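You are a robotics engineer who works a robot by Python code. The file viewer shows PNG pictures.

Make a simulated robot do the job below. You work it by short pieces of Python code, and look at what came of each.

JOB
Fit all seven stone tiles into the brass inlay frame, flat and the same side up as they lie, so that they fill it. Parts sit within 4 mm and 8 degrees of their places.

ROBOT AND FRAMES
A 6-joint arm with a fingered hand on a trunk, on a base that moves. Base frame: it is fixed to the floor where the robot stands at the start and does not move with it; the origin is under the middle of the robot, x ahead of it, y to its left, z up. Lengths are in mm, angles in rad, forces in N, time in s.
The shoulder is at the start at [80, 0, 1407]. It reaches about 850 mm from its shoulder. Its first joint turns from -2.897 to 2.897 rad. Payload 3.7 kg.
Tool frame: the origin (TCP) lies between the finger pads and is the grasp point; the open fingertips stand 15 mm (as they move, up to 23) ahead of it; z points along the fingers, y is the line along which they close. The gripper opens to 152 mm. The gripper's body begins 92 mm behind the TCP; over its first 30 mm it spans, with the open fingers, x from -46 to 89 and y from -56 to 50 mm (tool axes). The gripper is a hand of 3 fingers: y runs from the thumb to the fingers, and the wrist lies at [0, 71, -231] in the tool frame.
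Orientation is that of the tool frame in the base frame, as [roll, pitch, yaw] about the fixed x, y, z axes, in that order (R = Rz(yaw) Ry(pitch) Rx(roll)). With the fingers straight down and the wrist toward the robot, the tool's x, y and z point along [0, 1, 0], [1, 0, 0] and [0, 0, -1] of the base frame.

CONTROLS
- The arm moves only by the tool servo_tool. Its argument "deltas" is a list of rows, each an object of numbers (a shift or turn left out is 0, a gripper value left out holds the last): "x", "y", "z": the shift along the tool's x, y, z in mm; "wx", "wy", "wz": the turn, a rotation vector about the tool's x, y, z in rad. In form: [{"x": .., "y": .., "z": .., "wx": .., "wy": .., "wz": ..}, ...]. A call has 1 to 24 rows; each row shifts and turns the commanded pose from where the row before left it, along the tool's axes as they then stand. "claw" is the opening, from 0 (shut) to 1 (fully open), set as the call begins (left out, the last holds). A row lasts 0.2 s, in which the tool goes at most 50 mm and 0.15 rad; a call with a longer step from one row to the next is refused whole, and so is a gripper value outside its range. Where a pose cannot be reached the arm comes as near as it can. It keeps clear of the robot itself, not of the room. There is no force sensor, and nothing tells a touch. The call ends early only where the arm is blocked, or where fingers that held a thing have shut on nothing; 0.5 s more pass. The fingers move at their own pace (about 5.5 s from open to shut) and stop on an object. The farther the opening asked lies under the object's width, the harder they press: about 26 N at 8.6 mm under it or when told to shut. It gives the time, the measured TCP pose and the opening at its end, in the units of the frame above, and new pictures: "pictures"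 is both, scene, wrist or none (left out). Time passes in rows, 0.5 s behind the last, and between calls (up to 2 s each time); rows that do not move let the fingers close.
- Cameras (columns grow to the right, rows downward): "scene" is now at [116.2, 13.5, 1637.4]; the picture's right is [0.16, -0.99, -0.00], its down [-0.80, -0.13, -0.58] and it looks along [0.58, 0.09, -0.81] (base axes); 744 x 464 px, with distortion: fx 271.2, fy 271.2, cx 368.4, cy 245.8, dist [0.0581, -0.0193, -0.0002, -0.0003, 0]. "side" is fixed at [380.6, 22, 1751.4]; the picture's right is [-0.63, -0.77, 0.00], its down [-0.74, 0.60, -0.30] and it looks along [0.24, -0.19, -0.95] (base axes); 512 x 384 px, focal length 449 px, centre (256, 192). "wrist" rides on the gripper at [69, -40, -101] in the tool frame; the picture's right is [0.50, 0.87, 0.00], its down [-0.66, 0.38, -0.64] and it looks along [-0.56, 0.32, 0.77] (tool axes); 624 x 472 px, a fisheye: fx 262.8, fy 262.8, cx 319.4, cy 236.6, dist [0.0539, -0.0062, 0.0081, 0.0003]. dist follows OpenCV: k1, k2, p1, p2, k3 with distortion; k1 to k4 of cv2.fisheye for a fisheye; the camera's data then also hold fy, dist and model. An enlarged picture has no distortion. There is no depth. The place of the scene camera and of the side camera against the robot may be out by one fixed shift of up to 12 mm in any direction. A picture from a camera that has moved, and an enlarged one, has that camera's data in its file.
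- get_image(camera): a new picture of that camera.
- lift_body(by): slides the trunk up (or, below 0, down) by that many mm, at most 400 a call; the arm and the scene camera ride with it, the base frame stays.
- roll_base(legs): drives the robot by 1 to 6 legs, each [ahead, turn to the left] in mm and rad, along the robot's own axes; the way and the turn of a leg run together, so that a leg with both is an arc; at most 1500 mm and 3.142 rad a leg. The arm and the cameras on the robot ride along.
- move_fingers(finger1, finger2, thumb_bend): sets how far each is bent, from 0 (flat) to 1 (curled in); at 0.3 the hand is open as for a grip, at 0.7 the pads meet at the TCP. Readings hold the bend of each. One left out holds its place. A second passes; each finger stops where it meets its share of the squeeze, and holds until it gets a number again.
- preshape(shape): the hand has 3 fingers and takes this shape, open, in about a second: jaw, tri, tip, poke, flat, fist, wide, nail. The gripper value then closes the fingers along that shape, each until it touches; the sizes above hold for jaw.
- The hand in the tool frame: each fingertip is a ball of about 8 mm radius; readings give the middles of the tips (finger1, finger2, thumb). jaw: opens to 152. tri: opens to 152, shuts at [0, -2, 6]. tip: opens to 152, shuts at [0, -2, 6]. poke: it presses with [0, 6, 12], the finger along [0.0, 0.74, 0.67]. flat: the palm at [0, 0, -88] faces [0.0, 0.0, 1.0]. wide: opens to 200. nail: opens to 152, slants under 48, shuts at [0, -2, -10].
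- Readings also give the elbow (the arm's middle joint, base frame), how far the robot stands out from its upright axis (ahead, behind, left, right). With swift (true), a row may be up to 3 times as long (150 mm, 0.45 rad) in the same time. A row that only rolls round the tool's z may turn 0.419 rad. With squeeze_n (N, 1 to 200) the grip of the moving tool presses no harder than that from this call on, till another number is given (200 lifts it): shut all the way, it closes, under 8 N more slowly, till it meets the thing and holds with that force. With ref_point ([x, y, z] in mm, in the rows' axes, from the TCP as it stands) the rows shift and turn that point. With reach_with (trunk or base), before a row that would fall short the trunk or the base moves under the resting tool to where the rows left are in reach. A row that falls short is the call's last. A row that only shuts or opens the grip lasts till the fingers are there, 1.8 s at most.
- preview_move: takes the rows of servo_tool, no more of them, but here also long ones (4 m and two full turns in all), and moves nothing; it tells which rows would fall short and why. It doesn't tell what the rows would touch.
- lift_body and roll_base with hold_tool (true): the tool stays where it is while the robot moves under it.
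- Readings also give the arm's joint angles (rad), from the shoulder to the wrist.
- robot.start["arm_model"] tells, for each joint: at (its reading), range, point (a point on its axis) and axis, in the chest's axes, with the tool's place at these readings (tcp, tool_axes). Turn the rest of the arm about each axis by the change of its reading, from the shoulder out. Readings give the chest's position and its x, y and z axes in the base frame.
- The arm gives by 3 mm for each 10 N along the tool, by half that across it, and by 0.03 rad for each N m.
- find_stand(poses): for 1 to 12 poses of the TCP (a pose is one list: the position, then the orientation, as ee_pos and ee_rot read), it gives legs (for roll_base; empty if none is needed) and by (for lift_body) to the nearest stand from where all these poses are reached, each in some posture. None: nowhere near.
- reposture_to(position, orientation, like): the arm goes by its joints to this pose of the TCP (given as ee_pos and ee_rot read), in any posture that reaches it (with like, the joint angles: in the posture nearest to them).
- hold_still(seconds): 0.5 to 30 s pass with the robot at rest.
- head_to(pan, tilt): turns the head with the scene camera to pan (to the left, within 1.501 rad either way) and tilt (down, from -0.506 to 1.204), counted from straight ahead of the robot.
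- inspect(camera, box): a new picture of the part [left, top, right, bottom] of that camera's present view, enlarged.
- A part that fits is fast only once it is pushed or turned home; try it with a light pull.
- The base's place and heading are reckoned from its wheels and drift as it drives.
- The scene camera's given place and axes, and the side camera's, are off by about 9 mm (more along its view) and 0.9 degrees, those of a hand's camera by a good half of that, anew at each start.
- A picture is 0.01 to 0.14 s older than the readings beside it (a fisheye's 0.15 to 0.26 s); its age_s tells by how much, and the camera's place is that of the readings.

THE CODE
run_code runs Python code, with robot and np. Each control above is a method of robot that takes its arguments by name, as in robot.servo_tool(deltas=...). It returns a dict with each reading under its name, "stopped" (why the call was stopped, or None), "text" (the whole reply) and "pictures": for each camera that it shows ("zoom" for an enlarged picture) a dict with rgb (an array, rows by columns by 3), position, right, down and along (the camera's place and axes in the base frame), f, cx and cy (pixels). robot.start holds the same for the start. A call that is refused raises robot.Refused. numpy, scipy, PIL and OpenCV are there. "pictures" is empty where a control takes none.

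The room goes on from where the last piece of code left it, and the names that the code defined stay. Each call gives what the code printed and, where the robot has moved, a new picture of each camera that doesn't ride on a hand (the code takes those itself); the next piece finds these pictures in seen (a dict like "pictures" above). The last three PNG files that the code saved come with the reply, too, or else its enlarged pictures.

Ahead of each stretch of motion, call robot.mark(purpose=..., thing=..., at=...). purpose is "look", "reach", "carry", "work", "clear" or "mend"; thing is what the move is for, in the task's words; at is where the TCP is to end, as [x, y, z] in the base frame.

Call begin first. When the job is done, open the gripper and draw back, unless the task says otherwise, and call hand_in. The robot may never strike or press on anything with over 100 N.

Request:
begin()

```text
The code runs in /workdir/runs/start0.
t: 0.0
ee_pos: [457.4, -389.4, 1058.2]
ee_rot: [3.141, -0.001, 1.571]
finger_gap: 152.0
shape: jaw
bend: [0.3, 0.3, 0.3]
fingertips: [[73.0, 42.0, 6.1], [-73.7, 41.5, 6.5], [-0.4, -84.1, 5.8]]
joint angles: [0.714, 1.356, 0.0, 0.04, -0.464, -1.923, -0.757]
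elbow: [336.5, -225.1, 1369.9]
trunk travel left (down, up): [-768.0, 72.0]
robot x, y, heading: [1.5, -1.0, -0.003]
stands out: [590.0, 268.0, 304.0, 473.0]
chest position: [-0.3, -0.3, 1408.6]
chest axes: [[1.0, 0.0, 0.0], [0.0, 1.0, 0.0001], [0.0, -0.0001, 1.0]]
head pan, tilt: [0.159, 0.948]
at 0 s; pictures: scene, side
```

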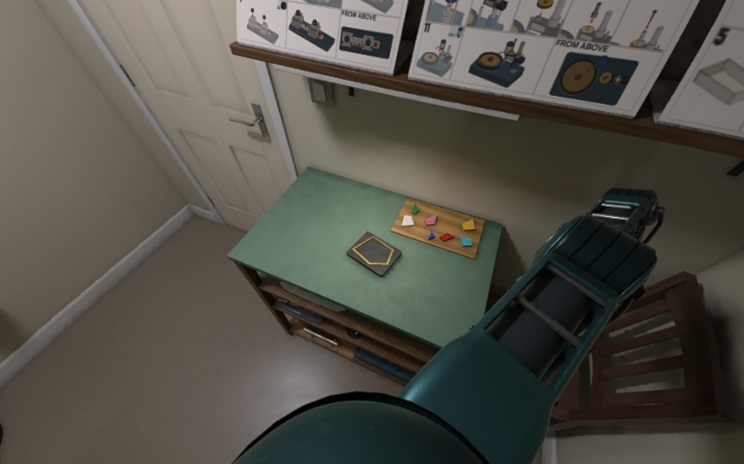

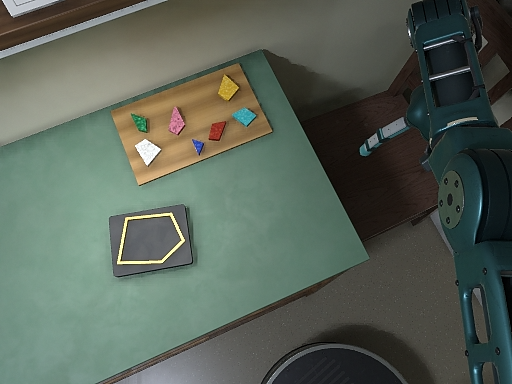

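```python
import cv2, json
from PIL import Image
print(robot.start.keys())
for k,v in robot.start.items():
    if k not in('pictures',): print(k, v)
for k,p in robot.start['pictures'].items():
    print(k,{a:b for a,b in p.items() if a!='rgb'})
z1=robot.inspect(camera='side',box=[100,50,280,190])
z2=robot.inspect(camera='side',box=[100,195,205,285])
z3=robot.inspect(camera='scene',box=[335,185,495,285])
for z in (z1,z2,z3):
    print(z['text']); p=z['pictures']['zoom']; print(p['rgb'].shape,{a:b for a,b in p.items() if a!='rgb'})
```

```text
dict_keys(['stopped', 'text', 't', 'ee_pos', 'ee_rot', 'finger_gap', 'shape', 'bend', 'fingertips', 'joint angles', 'elbow', 'trunk travel left (down, up)', 'robot x, y, heading', 'stands out', 'chest position', 'chest axes', 'head pan, tilt', 'pictures', 'arm_model'])
stopped None
text t: 0.0
ee_pos: [457.4, -389.4, 1058.2]
ee_rot: [3.141, -0.001, 1.571]
finger_gap: 152.0
shape: jaw
bend: [0.3, 0.3, 0.3]
fingertips: [[73.0, 42.0, 6.1], [-73.7, 41.5, 6.5], [-0.4, -84.1, 5.8]]
joint angles: [0.714, 1.356, 0.0, 0.04, -0.464, -1.923, -0.757]
elbow: [336.5, -225.1, 1369.9]
trunk travel left (down, up): [-768.0, 72.0]
robot x, y, heading: [1.5, -1.0, -0.003]
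stands out: [590.0, 268.0, 304.0, 473.0]
chest position: [-0.3, -0.3, 1408.6]
chest axes: [[1.0, 0.0, 0.0], [0.0, 1.0, 0.0001], [0.0, -0.0001, 1.0]]
head pan, tilt: [0.159, 0.948]
t 0.0
ee_pos [457.4, -389.4, 1058.2]
ee_rot [3.141, -0.001, 1.571]
finger_gap 152.0
shape jaw
bend [0.3, 0.3, 0.3]
fingertips [[73.0, 42.0, 6.1], [-73.7, 41.5, 6.5], [-0.4, -84.1, 5.8]]
joint angles [0.714, 1.356, 0.0, 0.04, -0.464, -1.923, -0.757]
elbow [336.5, -225.1, 1369.9]
trunk travel left (down, up) [-768.0, 72.0]
robot x, y, heading [1.5, -1.0, -0.003]
stands out [590.0, 268.0, 304.0, 473.0]
chest position [-0.3, -0.3, 1408.6]
chest axes [[1.0, 0.0, 0.0], [0.0, 1.0, 0.0001], [0.0, -0.0001, 1.0]]
head pan, tilt [0.159, 0.948]
arm_model {'at': [0.71332, 1.3556, 0.0, 0.03997, -0.46478, -1.92335, -0.75677], 'range': [[-2.86234, 2.86234], [-1.15192, 2.16421], [0.0, 0.0], [0.03491, 2.56563], [-2.86234, 2.86234], [-2.00713, 0.95993], [-3.00197, 3.00197]], 'point': [[79.9, 0.2, 98.3], [80.0, 0.2, 0.1], [155.6, -65.3, -21.8], [337.7, -222.9, -38.5], [395.5, -272.9, -87.7], [528.0, -387.5, -118.7], [483.0, -387.5, -172.3]], 'axis': [[0.0, -0.0001, -1.0], [-0.6544, -0.7561, 0.0001], [0.0, 0.0, 0.0], [-0.6544, -0.7561, 0.0001], [0.7446, -0.6444, -0.1742], [-0.5259, -0.727, 0.4415], [-0.643, 0.0001, -0.7659]], 'slides': [False, False, False, False, False, False, False], 'tcp': [457.2, -387.5, -349.2], 'tool_axes': [[0.0, 1.0, 0.0001], [1.0, 0.0, -0.0003], [-0.0003, 0.0001, -1.0]]}
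scene {'position': array([ 116.2,   13.5, 1637.4]), 'right': array([ 1.573e-01, -9.876e-01, -1.000e-04]), 'down': array([-0.8021, -0.1277, -0.5833]), 'along': array([ 0.5761,  0.0919, -0.8122]), 'f': 271.2, 'cx': 368.4, 'cy': 245.8, 'fy': 271.2, 'dist': array([ 0.0581, -0.0193, -0.0002, -0.0003,  0.    ]), 'model': 'radial', 'age_s': 0.022}
wrist {'position': array([ 417. , -318.3, 1159.3]), 'right': array([ 8.664e-01,  4.992e-01, -5.000e-04]), 'down': array([ 0.3824, -0.6632,  0.6433]), 'along': array([ 0.3209, -0.5577, -0.7656]), 'f': 262.8, 'cx': 319.4, 'cy': 236.6, 'fy': 262.8, 'dist': array([ 0.0539, -0.0062,  0.0081,  0.0003]), 'model': 'fisheye', 'age_s': 0.232}
side {'position': array([ 380.6,   22. , 1751.4]), 'right': array([-0.6347, -0.7728,  0.    ]), 'down': array([-0.7361,  0.6045, -0.3047]), 'along': array([ 0.2355, -0.1934, -0.9525]), 'f': 449.2, 'cx': 256.0, 'cy': 192.0, 'age_s': 0.021}
2.74 times; it has an f, cx and cy of its own
(384, 512, 3) {'position': array([ 380.6,   22. , 1751.4]), 'right': array([-0.6347, -0.7728,  0.    ]), 'down': array([-0.7361,  0.6045, -0.3047]), 'along': array([ 0.2355, -0.1934, -0.9525]), 'f': 1232.1, 'cx': 437.0, 'cy': 389.5, 'age_s': 0.021}
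4.27 times; it has an f, cx and cy of its own
(384, 512, 3) {'position': array([ 380.6,   22. , 1751.4]), 'right': array([-0.6347, -0.7728,  0.    ]), 'down': array([-0.7361,  0.6045, -0.3047]), 'along': array([ 0.2355, -0.1934, -0.9525]), 'f': 1916.5, 'cx': 697.6, 'cy': -12.8, 'age_s': 0.021}
4.63 times; it has an f, cx and cy of its own
(462, 744, 3) {'position': array([ 116.2,   13.5, 1637.4]), 'right': array([ 1.573e-01, -9.876e-01, -1.000e-04]), 'down': array([-0.8021, -0.1277, -0.5833]), 'along': array([ 0.5761,  0.0919, -0.8122]), 'f': 1255.7, 'cx': 159.2, 'cy': 280.4, 'age_s': 0.022}
at 0 s; pictures: 002_zoom.png, 003_zoom.png, 004_zoom.png
```

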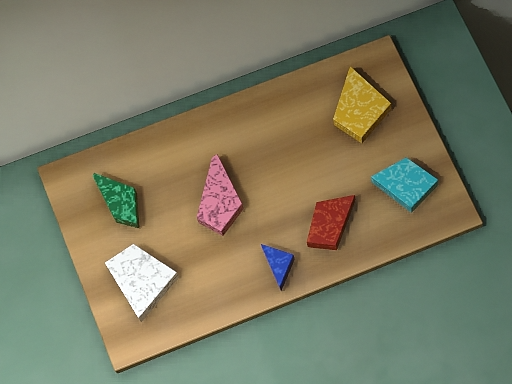

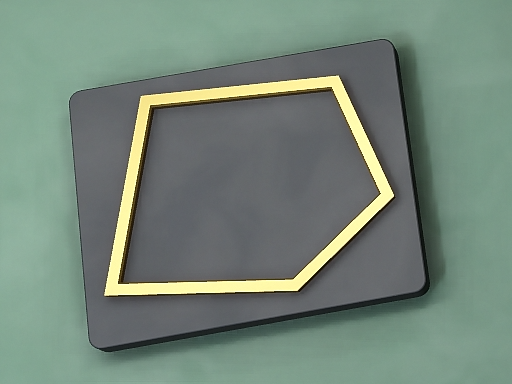

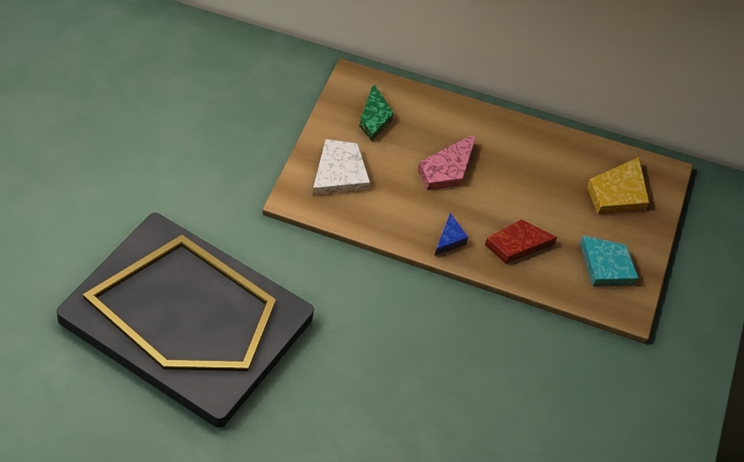

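```python
Z={}
def zoom(cam,cx,cy,w,name):
    h=w*(384/512 if cam=='side' else (464/744 if cam=='scene' else 472/624))
    z=robot.inspect(camera=cam,box=[int(round(cx-w/2)),int(round(cy-h/2)),int(round(cx+w/2)),int(round(cy+h/2))])
    Z[name]=z['pictures']['zoom']; return Z[name]
def save(p,name,s=2):
    im=p['rgb'] if isinstance(p,dict) else p
    Image.fromarray(cv2.resize(im,None,fx=s,fy=s,interpolation=cv2.INTER_CUBIC)).save(name)
save(zoom('side',160,136,84,'sA'),'a.png')
save(zoom('side',224,130,84,'sB'),'b.png')
save(zoom('side',232,95,84,'sC'),'c.png')
```

```text
at 0 s; pictures: a.png, b.png, c.png
```

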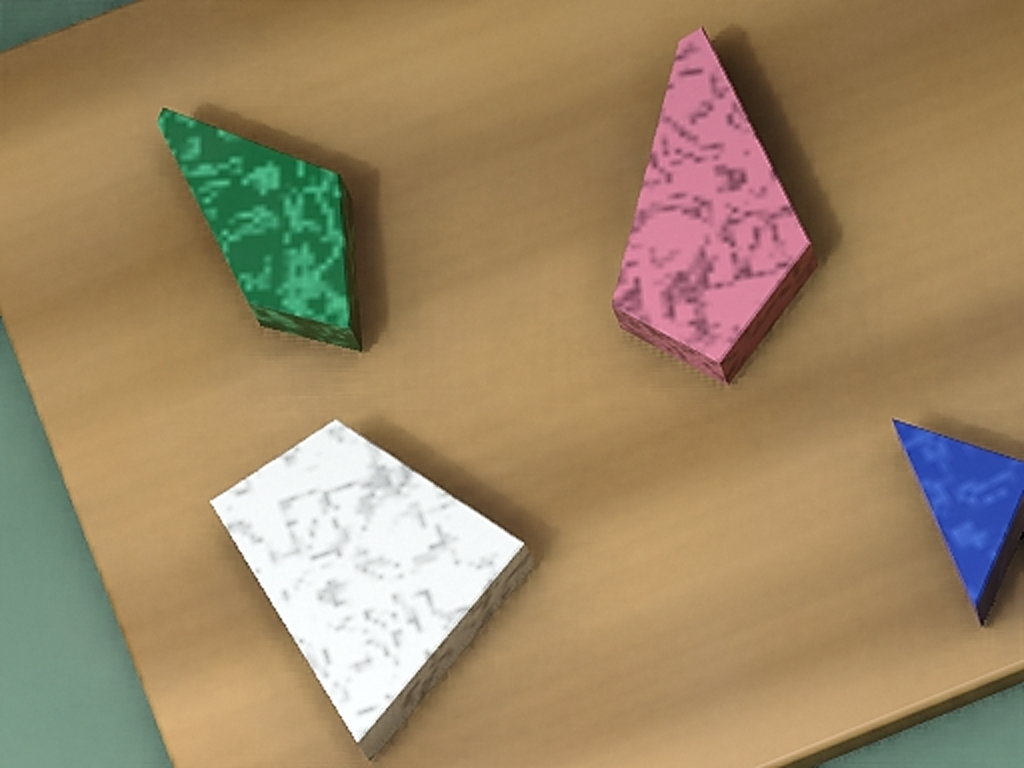

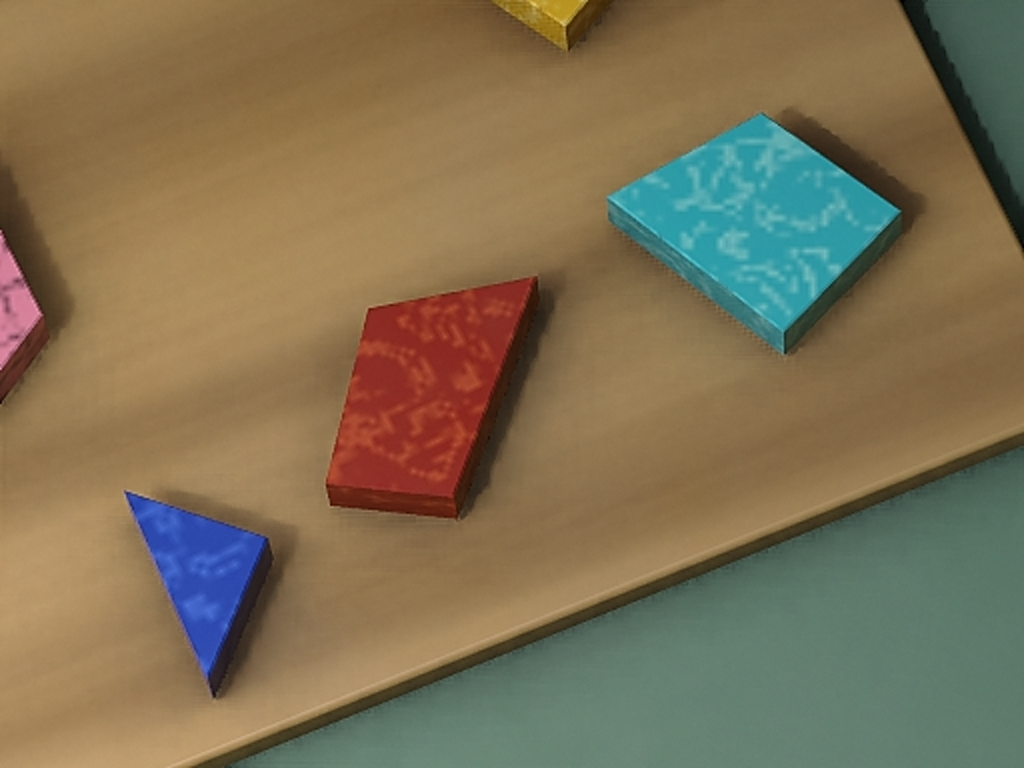

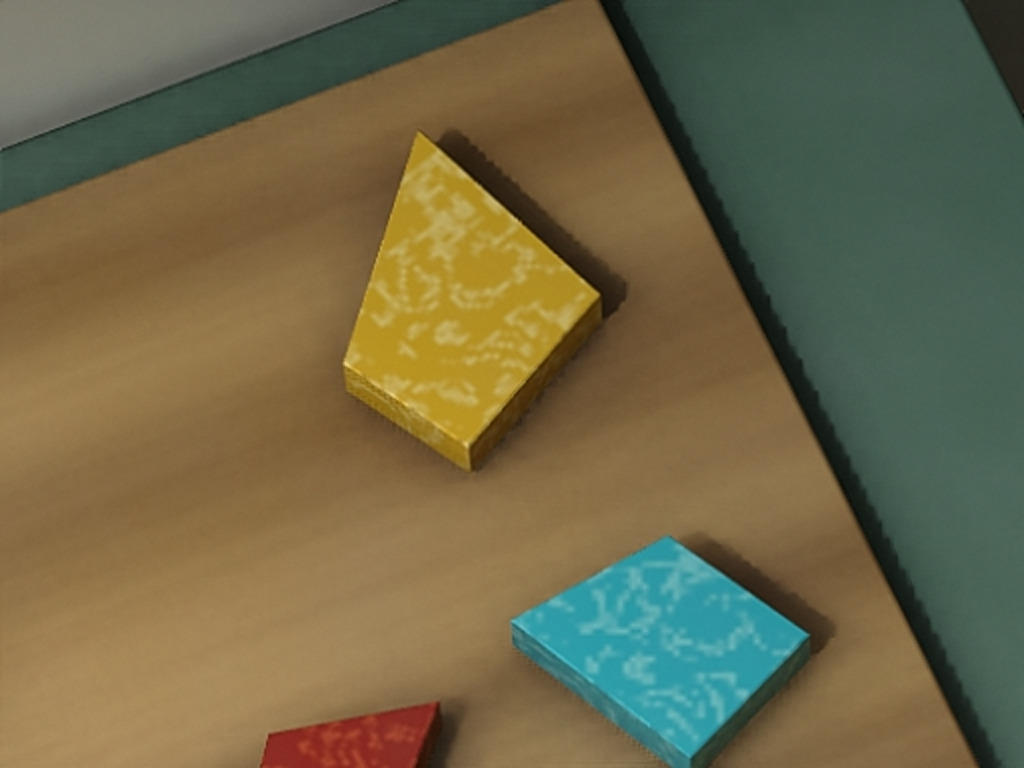

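```python
save(zoom('side',151,240,88,'sF'),'a.png')
save(zoom('scene',438,226,120,'cA'),'b.png')
save(zoom('scene',378,250,120,'cF'),'c.png')
```

```text
at 0 s; pictures: a.png, b.png, c.png
```

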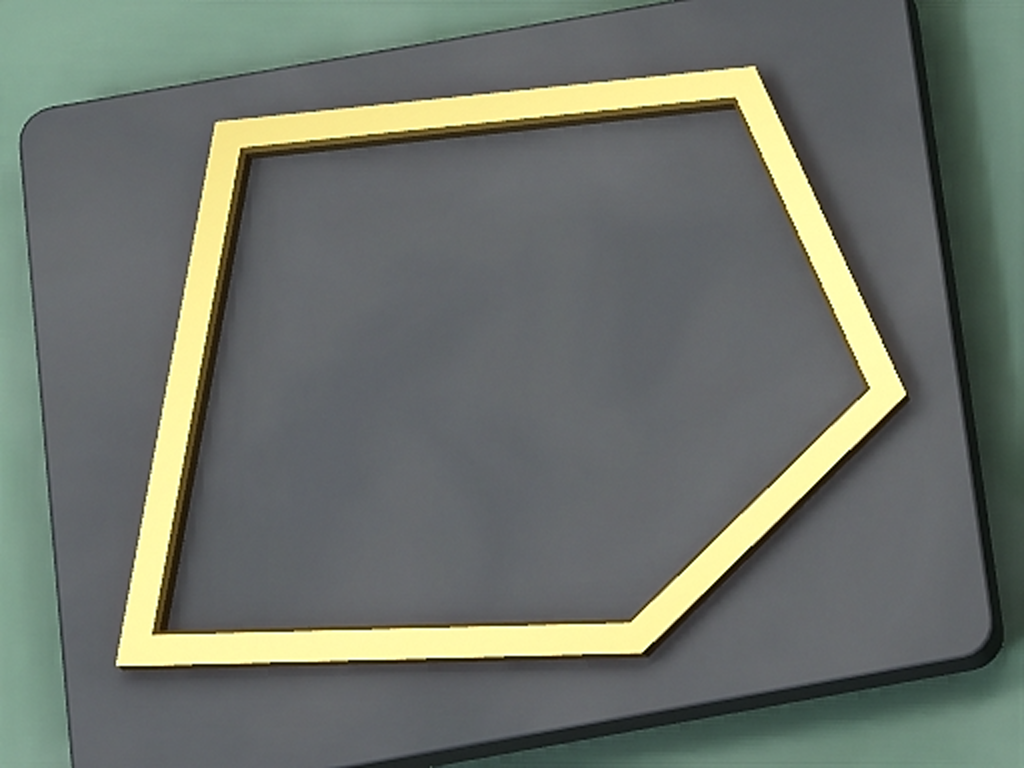

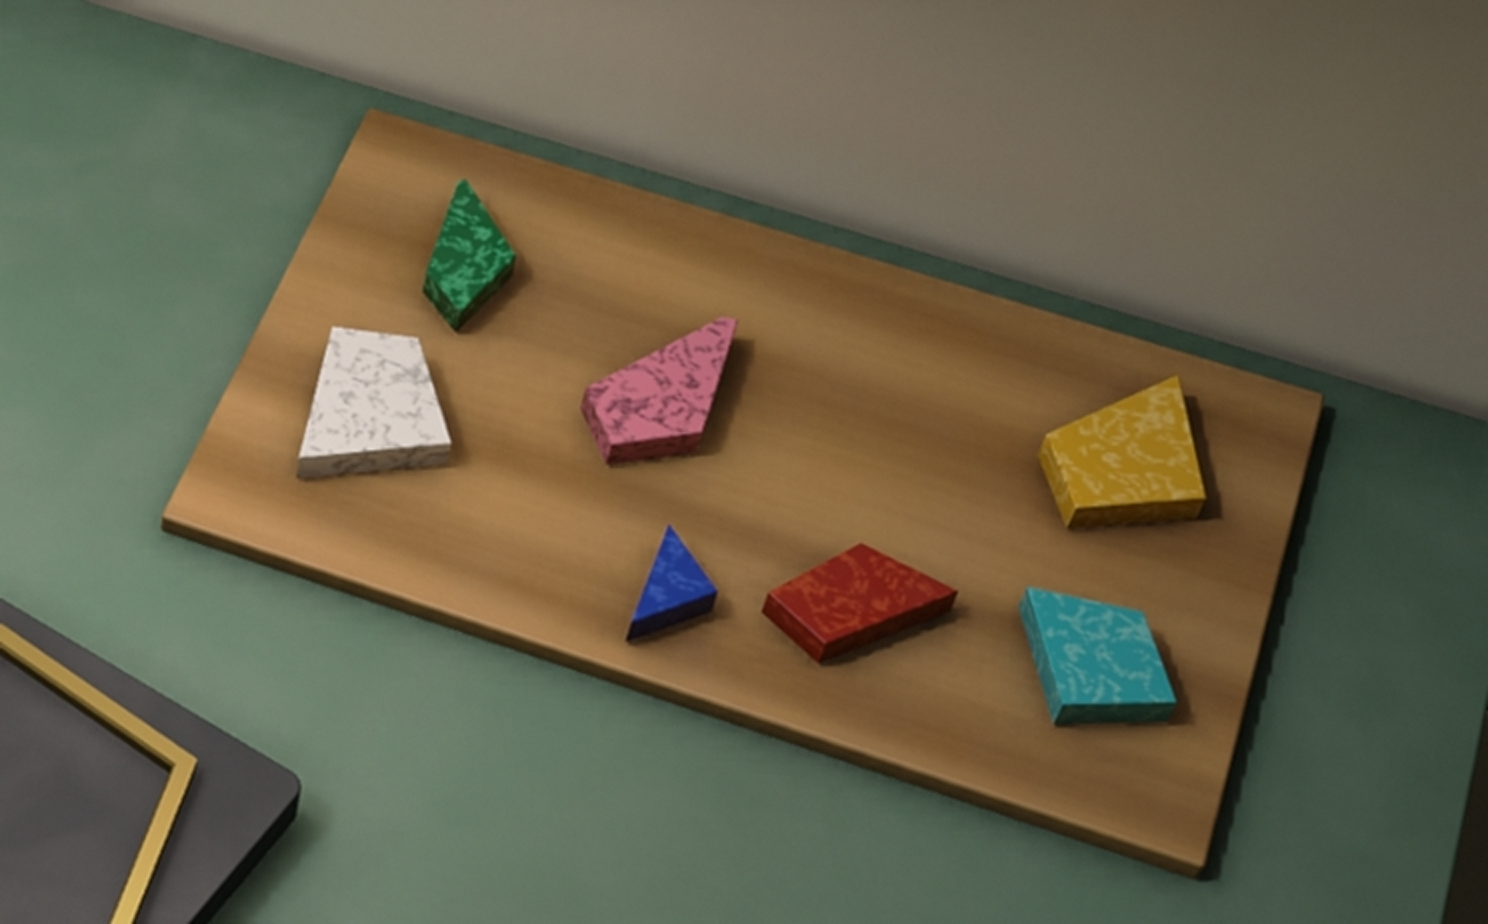

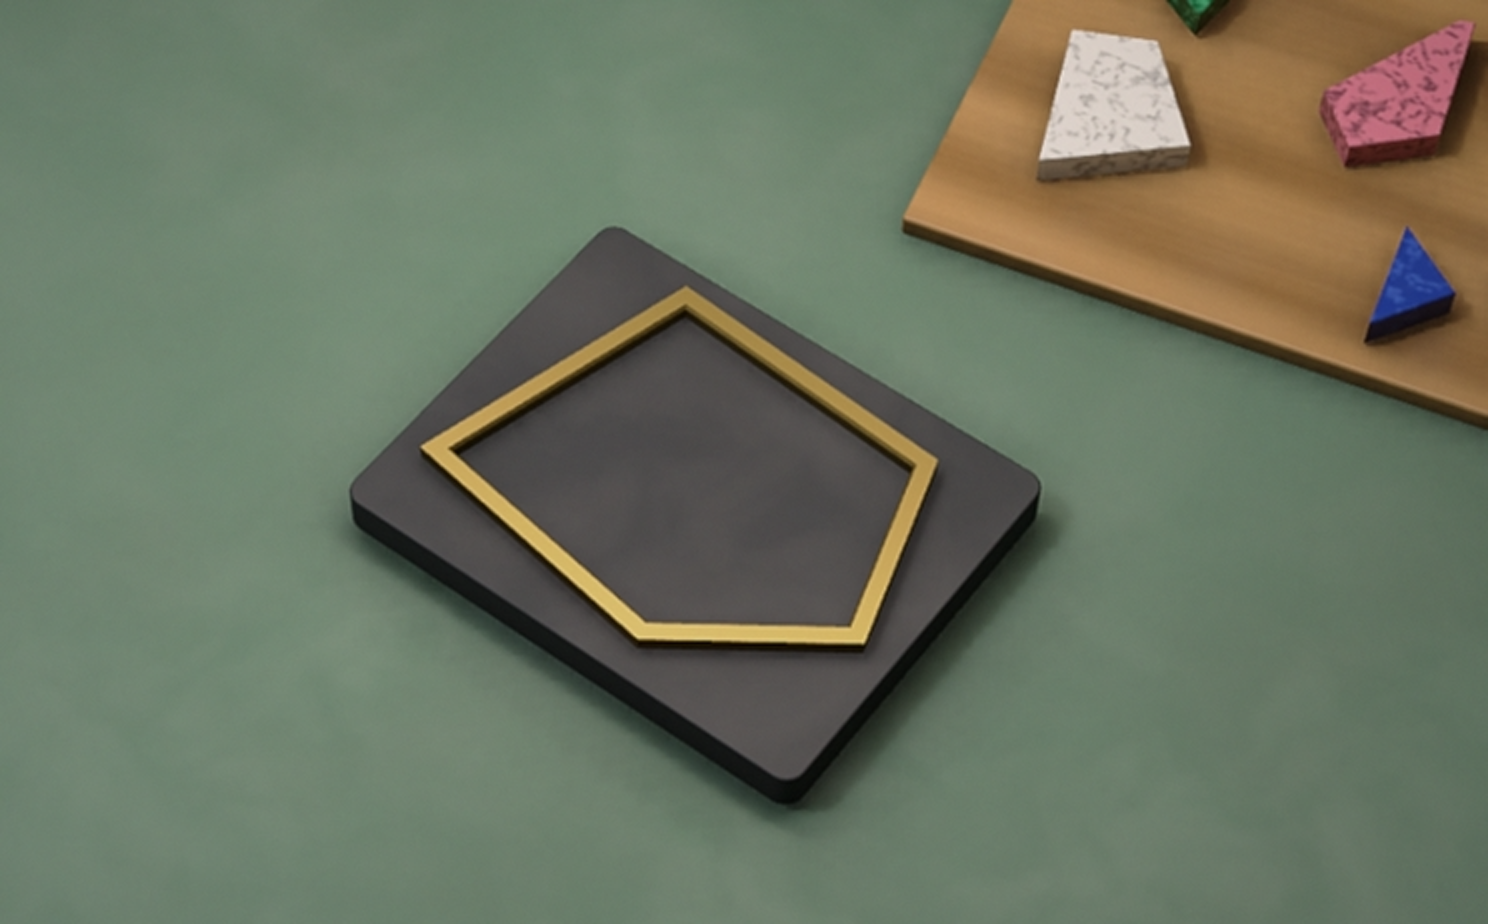

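```python
np.set_printoptions(precision=2,suppress=True,linewidth=160)
def ray(p,u,v):
    if p.get('model')=='fisheye':
        K=np.array([[p['f'],0,p['cx']],[0,p['fy'],p['cy']],[0,0,1]])
        x,y=cv2.fisheye.undistortPoints(np.array([[[u,v]]],float),K,np.array(p['dist'],float))[0,0]
    elif 'dist' in p:
        K=np.array([[p['f'],0,p['cx']],[0,p['fy'],p['cy']],[0,0,1]])
        x,y=cv2.undistortPoints(np.array([[[u,v]]],float),K,np.array(p['dist'],float))[0,0]
    else: x,y=(u-p['cx'])/p['f'],(v-p['cy'])/p['f']
    d=x*p['right']+y*p['down']+p['along']; return np.array(p['position']),d/np.linalg.norm(d)
def tri(rays):
    A=np.zeros((3,3));b=np.zeros(3)
    for o,d in rays:
        M=np.eye(3)-np.outer(d,d);A+=M;b+=M@o
    X=np.linalg.solve(A,b);return X,[np.linalg.norm(np.cross(X-o,d)) for o,d in rays]
def onz(p,u,v,z):
    o,d=ray(p,u,v);return o+d*(z-o[2])/d[2]
pairs=[('sA',(211,501),'cA',(332,327)),('sA',(335,420),'cA',(417,337)),('sA',(524,543),'cA',(451,443)),('sA',(359,742),'cA',(299,459)),
('sC',(419,130),'cA',(1177,376)),('sC',(600,295),'cA',(1205,497)),('sC',(469,447),'cA',(1073,508)),('sC',(344,364),'cA',(1045,435)),
('sB',(608,199),'cA',(1028,588)),('sB',(762,113),'cA',(1142,610)),('sB',(901,212),'cA',(1176,702)),('sB',(784,333),'cA',(1061,706)),
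('sB',(369,309),'cA',(861,543)),('sB',(537,276),'cA',(957,591)),('sB',(456,497),'cA',(825,644)),('sB',(327,485),'cA',(767,594)),
('sB',(124,491),'cA',(669,525)),('sB',(267,538),'cA',(717,592)),('sB',(209,680),'cA',(629,625)),
('sF',(216,122),'cF',(686,286)),('sF',(755,66),'cF',(938,460)),('sF',(907,393),'cF',(864,644)),('sF',(644,653),'cF',(638,639)),('sF',(116,666),'cF',(421,447))]
for a,pa,b,pb in pairs:
    print(a,*tri([ray(Z[a],pa[0]/2,pa[1]/2),ray(Z[b],pb[0]/2,pb[1]/2)]))
w=robot.get_image(camera='wrist'); save(w['pictures']['wrist'],'a.png')
```

```text
sA [866.34 -19.53 822.86] [np.float64(6.171781005626685), np.float64(6.17178100562667)]
sA [863.52 -46.66 826.  ] [np.float64(6.2219142005455375), np.float64(6.221914200545553)]
sA [820.77 -59.75 826.1 ] [np.float64(5.888366797221882), np.float64(5.888366797221907)]
sA [809.16 -13.44 823.22] [np.float64(5.7880168629478055), np.float64(5.788016862947793)]
sC [ 876.49 -283.02  835.68] [np.float64(6.8626095436231696), np.float64(6.8626095436231545)]
sC [ 825.42 -286.97  838.26] [np.float64(6.401283095861914), np.float64(6.401283095861912)]
sC [ 817.07 -248.33  835.57] [np.float64(6.745504926184272), np.float64(6.745504926184071)]
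sC [ 846.48 -241.44  834.26] [np.float64(6.713197838473303), np.float64(6.713197838473349)]
sB [ 783.49 -232.78  835.38] [np.float64(5.855183314947074), np.float64(5.855183314947151)]
sB [ 777.52 -265.09  839.02] [np.float64(6.17311688208099), np.float64(6.173116882080968)]
sB [ 745.12 -272.78  838.42] [np.float64(5.807973428734349), np.float64(5.807973428734249)]
sB [ 740.84 -240.81  835.26] [np.float64(5.959124158086388), np.float64(5.959124158086367)]
sB [ 795.05 -184.35  832.92] [np.float64(6.024309613855967), np.float64(6.024309613855947)]
sB [ 779.65 -212.34  834.63] [np.float64(6.201536445630551), np.float64(6.201536445630495)]
sB [ 754.03 -173.21  833.65] [np.float64(5.929558595546739), np.float64(5.929558595546733)]
sB [ 772.17 -156.65  831.22] [np.float64(5.968789274488522), np.float64(5.968789274488539)]
sB [ 796.31 -127.26  828.74] [np.float64(5.848749225339381), np.float64(5.848749225339398)]
sB [ 770.98 -141.77  830.65] [np.float64(5.815768841160845), np.float64(5.81576884116079)]
sB [ 756.03 -116.49  828.43] [np.float64(5.928418575281036), np.float64(5.928418575281069)]
sF [741.46  89.41 824.75] [np.float64(5.020720683526145), np.float64(5.02072068352612)]
sF [685.94   7.01 829.55] [np.float64(4.912078464583611), np.float64(4.912078464583612)]
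sF [619.6   21.37 830.03] [np.float64(4.532096775645263), np.float64(4.532096775645259)]
sF [611.98  84.7  828.7 ] [np.float64(4.21887556241871), np.float64(4.218875562418725)]
sF [670.94 158.74 823.08] [np.float64(4.175411916092672), np.float64(4.175411916092769)]
at 0 s; pictures: a.png
```

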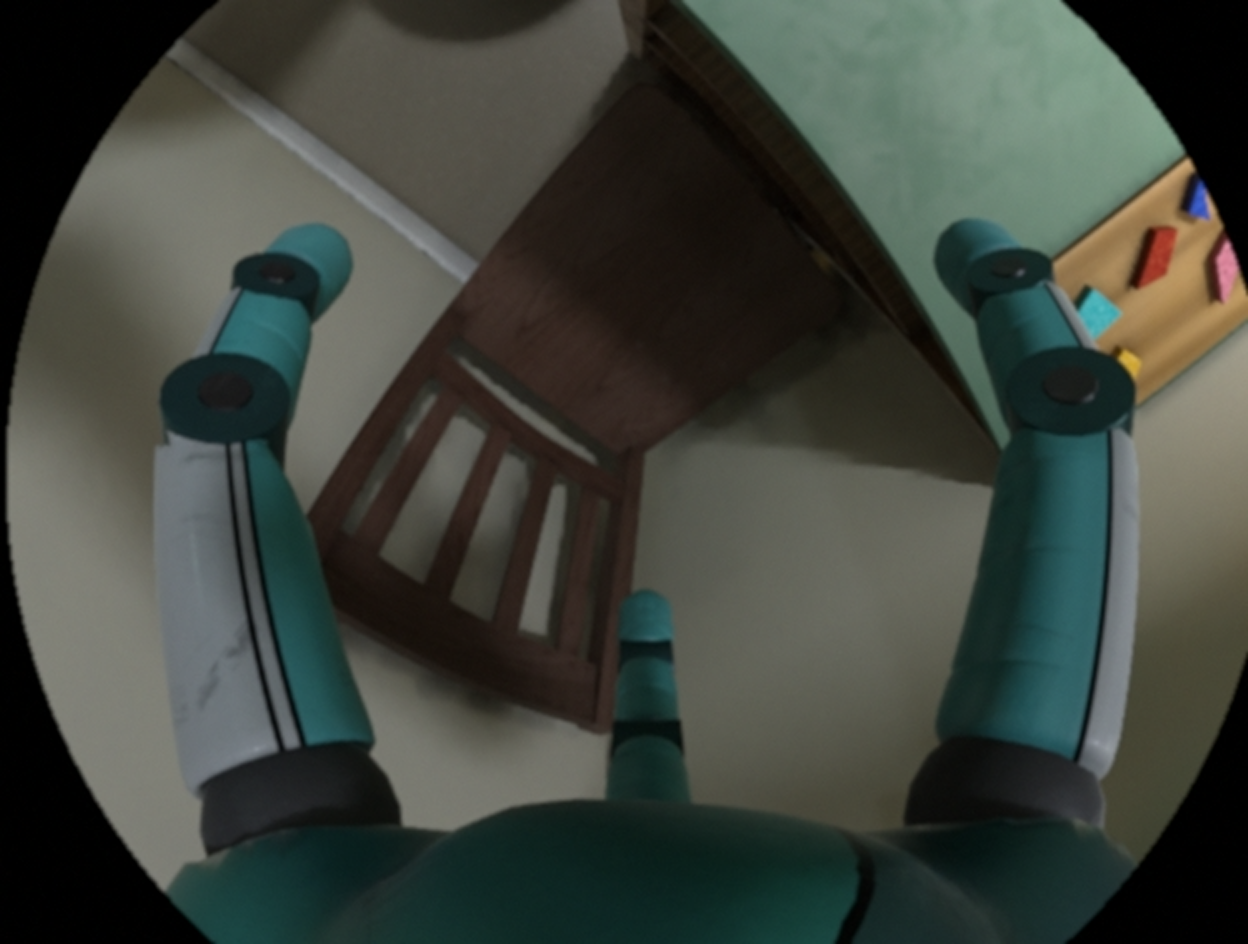

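```python
PX={'green':('sA',[(164,108),(339,175),(349,329),(255,305),(158,121)]),
'pink':('sA',[(702,27),(810,243),(721,363),(612,303),(680,41)]),
'white':('sA',[(335,420),(524,543),(359,742),(211,501)]),
'blue':('sB',[(124,491),(267,538),(209,680)]),
'red':('sB',[(369,309),(537,276),(456,497),(327,485)]),
'cyan':('sB',[(762,113),(901,212),(784,333),(608,199)]),
'yellow':('sC',[(419,130),(600,295),(469,447),(344,364)]),
'frame':('sF',[(241,149),(737,98),(867,387),(632,621),(153,632)]),
'outer':('sF',[(216,122),(755,66),(907,393),(644,653),(116,666)])}
def area(P): return 0.5*np.sum(P[:,0]*np.roll(P[:,1],-1)-P[:,1]*np.roll(P[:,0],-1))
def desc(P):
    e=np.roll(P,-1,0)-P;L=np.linalg.norm(e,axis=1);a=np.arctan2(e[:,1],e[:,0])
    ang=180-np.degrees((a-np.roll(a,1)+np.pi)%(2*np.pi)-np.pi)
    return L,ang
POLY={}
for k,(im,pts) in PX.items():
    pts=pts[::-1]
    P=np.array([onz(Z[im],u/2,v/2,828 if k in('frame','outer') else 830)[:2] for u,v in pts]);POLY[k]=P
    print(k,round(area(P)),*desc(P),P.mean(0))
print(sum(area(POLY[k]) for k in POLY if k not in('frame','outer')))
```

```text
green 886 [44.02 18.69 32.28 37.13  2.89] [132.51 134.57  67.05 119.95  85.92] [907.88 -65.87]
pink 1429 [55.84 24.48 29.21 50.95  5.02] [136.53 110.27  91.68 121.4   80.12] [ 855.8  -133.52]
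white 1845 [57.01 48.13 44.44 27.26] [ 94.05  67.97  88.95 109.03] [837.74 -40.53]
blue 431 [30.09 28.65 41.79] [43.27 90.68 46.05] [ 774.57 -134.34]
red 1116 [24.25 47.72 32.29 36.87] [ 85.22 101.5   60.41 112.87] [ 777.03 -188.56]
cyan 1282 [43.77 33.56 33.84 34.36] [ 71.93  91.21  87.28 109.57] [ 765.1  -261.27]
yellow 1746 [29.9  40.7  50.5  52.63] [111.87  90.47  98.81  58.86] [ 845.04 -273.89]
frame 9538 [84.56 57.62 59.68 90.16 88.25] [ 83.54 134.51 110.53 110.18 101.24] [666.45  67.54]
outer 11807 [93.02 64.2  67.98 98.16 99.36] [ 83.46 134.9  109.66 110.68 101.3 ] [665.98  67.49]
8734.707149222037
at 0 s; pictures: none, as the robot has not moved
```

```python
def inflate(P,d):
    e=np.roll(P,-1,0)-P;e/=np.linalg.norm(e,axis=1)[:,None];n=np.c_[e[:,1],-e[:,0]]
    c=(n*P).sum(1)+d
    return np.array([np.linalg.solve(np.array([n[i-1],n[i]]),np.array([c[i-1],c[i]])) for i in range(len(P))])
def R2(a): return np.array([[np.cos(a),-np.sin(a)],[np.sin(a),np.cos(a)]])
def clip(P,Q):
    out=list(P)
    for i in range(len(Q)):
        a,b=Q[i],Q[(i+1)%len(Q)];e=b-a;inp=out;out=[]
        if not inp:break
        s=[e[0]*(p[1]-a[1])-e[1]*(p[0]-a[0]) for p in inp]
        for j in range(len(inp)):
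            k=(j+1)%len(inp)
            if s[j]>=0: out.append(inp[j])
            if (s[j]>=0)!=(s[k]>=0): out.append(inp[j]+(inp[k]-inp[j])*s[j]/(s[j]-s[k]))
    return abs(area(np.array(out))) if len(out)>2 else 0
names=['green','pink','white','blue','red','cyan','yellow']
T={k:inflate(POLY[k],0.75) for k in names};F=POLY['frame']
sols=[]
def rec(ei,s,placed,cost):
    if ei==5: sols.append((cost,dict(placed)));return
    a,b=F[ei],F[(ei+1)%5];L=np.linalg.norm(b-a);d=(b-a)/L
    if s>L-3.5: return rec(ei+1,0,placed,cost+abs(L-s)*10)
    cur=a+d*s
    for k,(Q,th) in placed.items():
        for j in range(len(Q)):
            q,q2=Q[j],Q[(j+1)%len(Q)];e=(q2-q);l=np.linalg.norm(e)
            if np.linalg.norm(q-cur)<4 and abs(d[0]*(q2-a)[1]-d[1]*(q2-a)[0])<2.5 and e@d/l>0.95 and (q2-a)@d>s+0.5:
                return rec(ei,(q2-a)@d,placed,cost+np.linalg.norm(q-cur)*10)
    for k in names:
        if k in placed: continue
        P=T[k]
        for j in range(len(P)):
            e=P[(j+1)%len(P)]-P[j];th=np.arctan2(d[1],d[0])-np.arctan2(e[1],e[0])
            Q=(P-P[j])@R2(th).T+cur
            ov=area(Q)-clip(Q,F)+sum(clip(Q,q) for q,_ in placed.values())
            if ov<90:
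                placed[k]=(Q,th);rec(ei,s+np.linalg.norm(e),placed,cost+ov);del placed[k]
rec(0,0,{},0)
sols.sort(key=lambda s:s[0]);print(len(sols),[(round(c),list(p)) for c,p in sols[:8]])
COL={'green':(20,140,60),'pink':(230,130,160),'white':(240,240,240),'blue':(30,60,200),'red':(180,40,30),'cyan':(40,180,190),'yellow':(220,170,20)}
def draw(pl,F,sc=4,size=600):
    im=np.full((size,size,3),60,np.uint8);c=F.mean(0)
    f=lambda P:np.int32(np.c_[size/2-(P[:,1]-c[1])*sc,size/2-(P[:,0]-c[0])*sc])
    for k,Q in pl.items():
        cv2.fillPoly(im,[f(Q)],COL[k]);cv2.polylines(im,[f(Q)],True,(0,0,0),1)
        for j,q in enumerate(f(Q*0.8+Q.mean(0)*0.2)): cv2.putText(im,str(j),tuple(int(x) for x in q),0,0.4,(0,0,0))
    cv2.polylines(im,[f(F)],True,(255,255,0),1);return im
if sols: Image.fromarray(np.hstack([draw({k:v[0] for k,v in s[1].items()},F) for s in sols[:3]])).save('a.png')
```

```text
0 []
at 0 s; pictures: none, as the robot has not moved
```

```python
from scipy.optimize import least_squares
from scipy.spatial.transform import Rotation as Rot
# edge contacts: (tile,edge,other,edge)
CON=[('green',2,'red',2),('pink',3,'yellow',2),('white',2,'cyan',0),('pink',2,'cyan',1),('yellow',3,'white',1),('blue',2,'green',0),
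('yellow',0,'blue',1),('red',3,'white',0),('green',1,'white',0),
('green',4,'frame',0),('blue',0,'frame',0),('yellow',1,'frame',0),('pink',4,'frame',0),('pink',0,'frame',1),('pink',1,'frame',2),('cyan',2,'frame',2),
('cyan',3,'frame',3),('white',3,'frame',3),('red',0,'frame',3),('red',1,'frame',4),('green',3,'frame',4)]
INIT={'green':(3,4,1),'red':(1,4,0),'white':(3,3,.55),'cyan':(3,3,0),'pink':(0,1,.5),'yellow':(1,0,.85),'blue':(0,0,.1)}
def solve(POLY,verbose=True,fitscale=False):
    F=POLY['frame'];x0=[]
    for k in names:
        j,fe,fr=INIT[k];P=POLY[k];e=P[(j+1)%len(P)]-P[j];d=F[(fe+1)%5]-F[fe]
        th=np.arctan2(d[1],d[0])-np.arctan2(e[1],e[0]);cur=F[fe]+d*(1-np.linalg.norm(e)/np.linalg.norm(d))*fr
        x0+=list(((P-P[j])@R2(th).T+cur).mean(0))+[(th+np.pi)%(2*np.pi)-np.pi]
    def pl(x):
        s=x[-3] if fitscale else 1
        D={k:s*(POLY[k]-POLY[k].mean(0))@R2(x[3*i+2]).T+x[3*i:3*i+2] for i,k in enumerate(names)};D['frame']=F;return D
    def gaps(x):
        D=pl(x);r=[]
        for a,i,b,j in CON:
            A,B=D[a],D[b];e=B[(j+1)%len(B)]-B[j];e=e/np.linalg.norm(e);n=np.array([e[1],-e[0]])*(-1 if b=='frame' else 1)
            r.append([(A[i]-B[j])@n,(A[(i+1)%len(A)]-B[j])@n])
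        return np.array(r)
    isf=np.array([c[2]=='frame' for c in CON])
    s=least_squares(lambda x:(gaps(x)-np.where(isf,x[-1],x[-2])[:,None]).ravel(),x0+[1,1,1])
    if verbose:
        for c,g in zip(CON,gaps(s.x)):print(c,g)
        print('scale,gap,framegap',s.x[-3:]);print({k:round(np.degrees(s.x[3*i+2]),1) for i,k in enumerate(names)})
    D=pl(s.x);del D['frame'];return D,{k:s.x[3*i+2] for i,k in enumerate(names)}
GOAL,TH=solve(POLY)
Image.fromarray(draw(GOAL,POLY['frame'],5,800)).save('a.png')
S=robot.start['pictures']
for n,uv in dict(backright=(262,49),frontright=(369,258),front=(105,381),back=(0,147)).items(): print(n,onz(S['side'],*uv,812))
for n,uv in dict(backleft=(309,167),frontleft=(228,256),backright=(503,225)).items(): print(n,onz(S['scene'],*uv,812))
print({a:b for a,b in w['pictures']['wrist'].items() if a!='rgb'})
save(zoom('side',385,140,84,'fing'),'b.png')
save(zoom('scene',420,180,400,'room'),'c.png')
```

```text
('green', 2, 'red', 2) [1.41 1.37]
('pink', 3, 'yellow', 2) [1.26 1.52]
('white', 2, 'cyan', 0) [1.38 1.36]
('pink', 2, 'cyan', 1) [1.07 1.44]
('yellow', 3, 'white', 1) [1.29 1.33]
('blue', 2, 'green', 0) [1.58 1.28]
('yellow', 0, 'blue', 1) [1.34 1.48]
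('red', 3, 'white', 0) [1.37 1.29]
('green', 1, 'white', 0) [1.42 1.33]
('green', 4, 'frame', 0) [0.98 0.84]
('blue', 0, 'frame', 0) [0.71 1.24]
('yellow', 1, 'frame', 0) [0.83 0.92]
('pink', 4, 'frame', 0) [1.02 1.15]
('pink', 0, 'frame', 1) [0.93 0.42]
('pink', 1, 'frame', 2) [1.16 1.05]
('cyan', 2, 'frame', 2) [0.95 0.98]
('cyan', 3, 'frame', 3) [0.61 1.01]
('white', 3, 'frame', 3) [0.96 0.8 ]
('red', 0, 'frame', 3) [0.89 1.02]
('red', 1, 'frame', 4) [0.9  0.91]
('green', 3, 'frame', 4) [1.12 0.85]
scale,gap,framegap [8959.39    1.36    0.93]
{'green': np.float64(106.8), 'pink': np.float64(146.3), 'white': np.float64(-31.2), 'blue': np.float64(-68.9), 'red': np.float64(-167.8), 'cyan': np.float64(-25.3), 'yellow': np.float64(-51.7)}
backright [ 887.2  -413.01  812.  ]
frontright [ 350.16 -259.64  812.  ]
front [501.55 300.79 812.  ]
back [1064.24  211.99  812.  ]
backleft [1107.26  453.63  812.  ]
frontleft [577.53 598.75 812.  ]
backright [ 883.34 -397.47  812.  ]
{'position': array([ 417. , -318.3, 1159.3]), 'right': array([ 0.87,  0.5 , -0.  ]), 'down': array([ 0.38, -0.66,  0.64]), 'along': array([ 0.32, -0.56, -0.77]), 'f': 262.8, 'cx': 319.4, 'cy': 236.6, 'fy': 262.8, 'dist': array([ 0.05, -0.01,  0.01,  0.  ]), 'model': 'fisheye', 'age_s': 0.232}
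at 0 s; pictures: a.png, b.png, c.png
```

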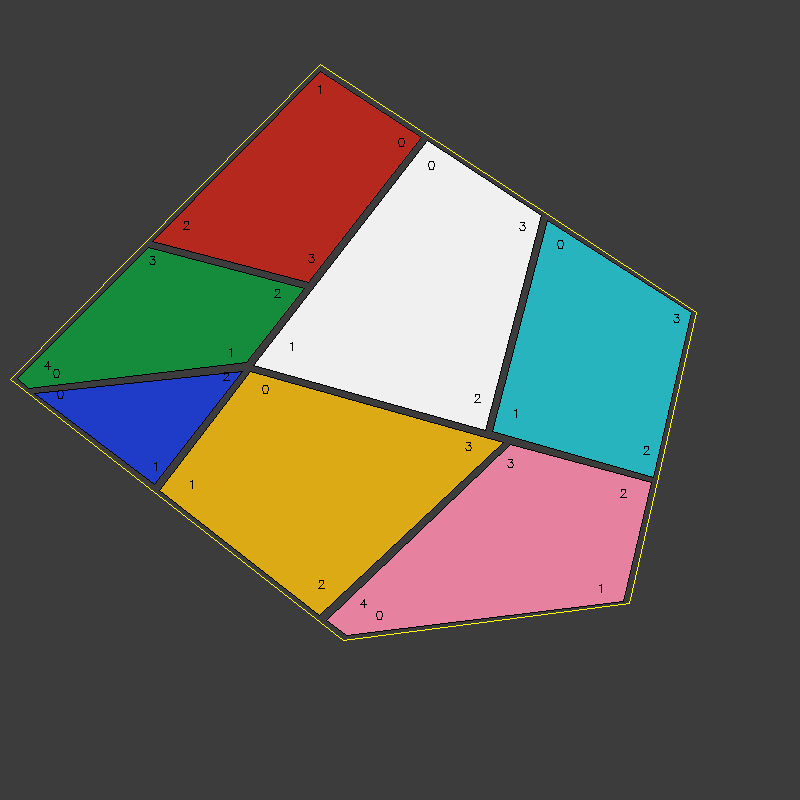

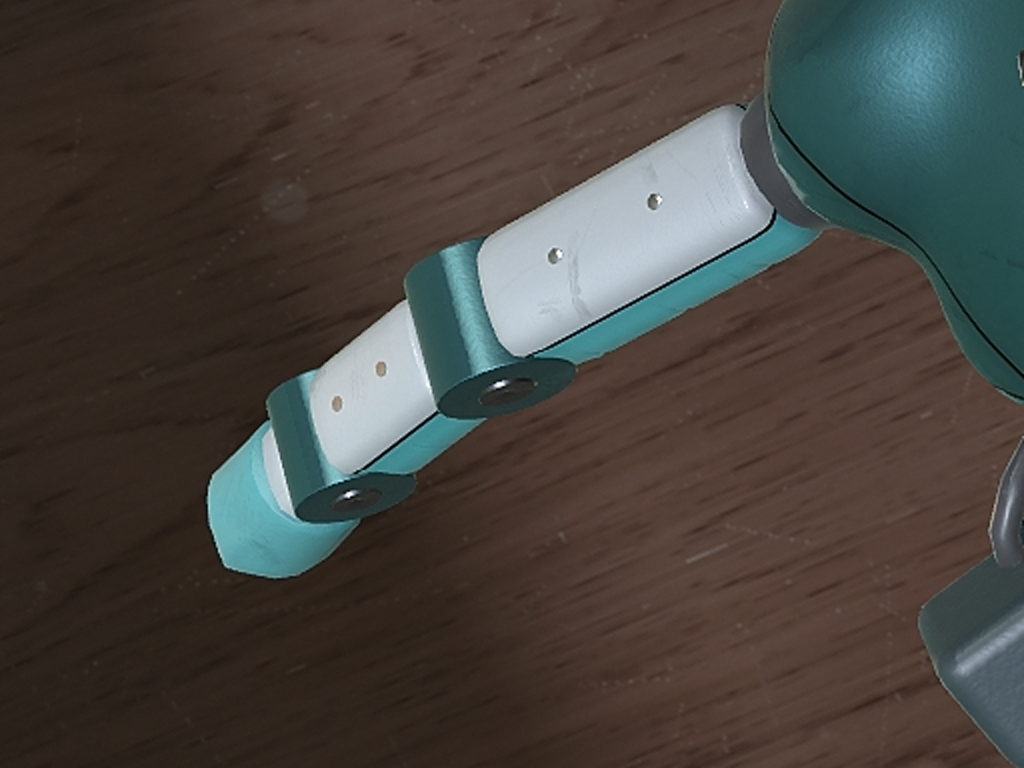

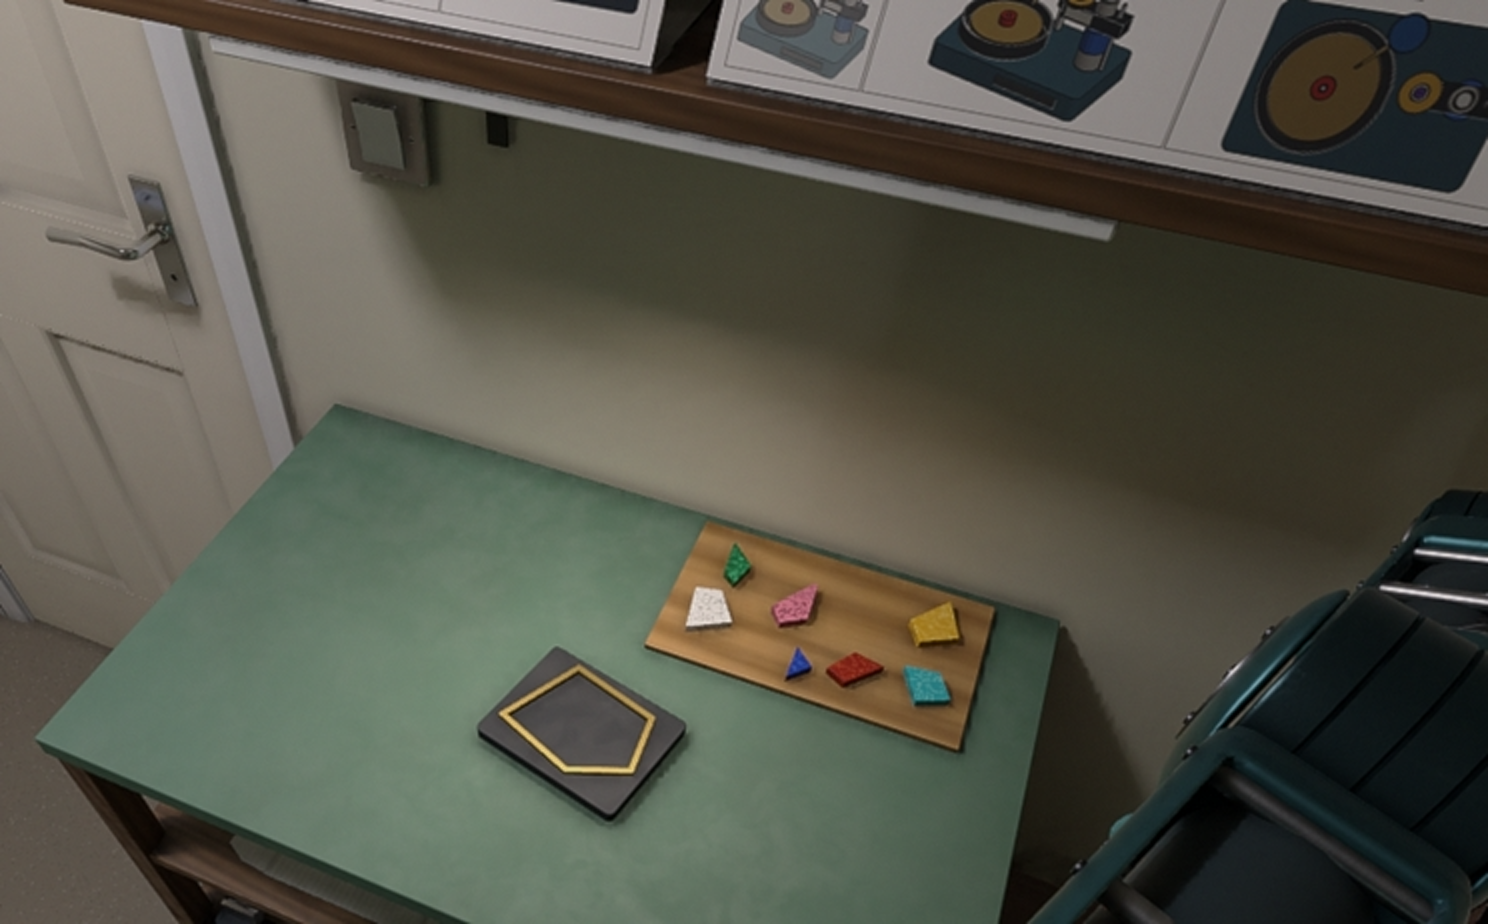

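```python
save(zoom('scene',335,320,240,'under'),'a.png')
save(zoom('side',330,310,200,'base'),'b.png')
save(zoom('wrist',290,90,240,'wb'),'c.png')
def rpy(yaw): return [np.pi,0,yaw]
for yaw in (-1.2,-1.6,-2.0,-2.4):
    r=robot.find_stand(poses=[[900,-68,840]+rpy(yaw),[845,-274,840]+rpy(yaw),[666,67,850]+rpy(yaw)])
    print(yaw,r['text'])
```

```text
Traceback (most recent call last):
  File "code8", line 3, in <module>
    save(zoom('side',330,310,200,'base'),'b.png')
         ~~~~^^^^^^^^^^^^^^^^^^^^^^^^^^^
  File "code2", line 5, in zoom
    z=robot.inspect(camera=cam,box=[int(round(cx-w/2)),int(round(cy-h/2)),int(round(cx+w/2)),int(round(cy+h/2))])
Refused: 385 is not a number from 0 to 384
at 0 s; pictures: a.png
```

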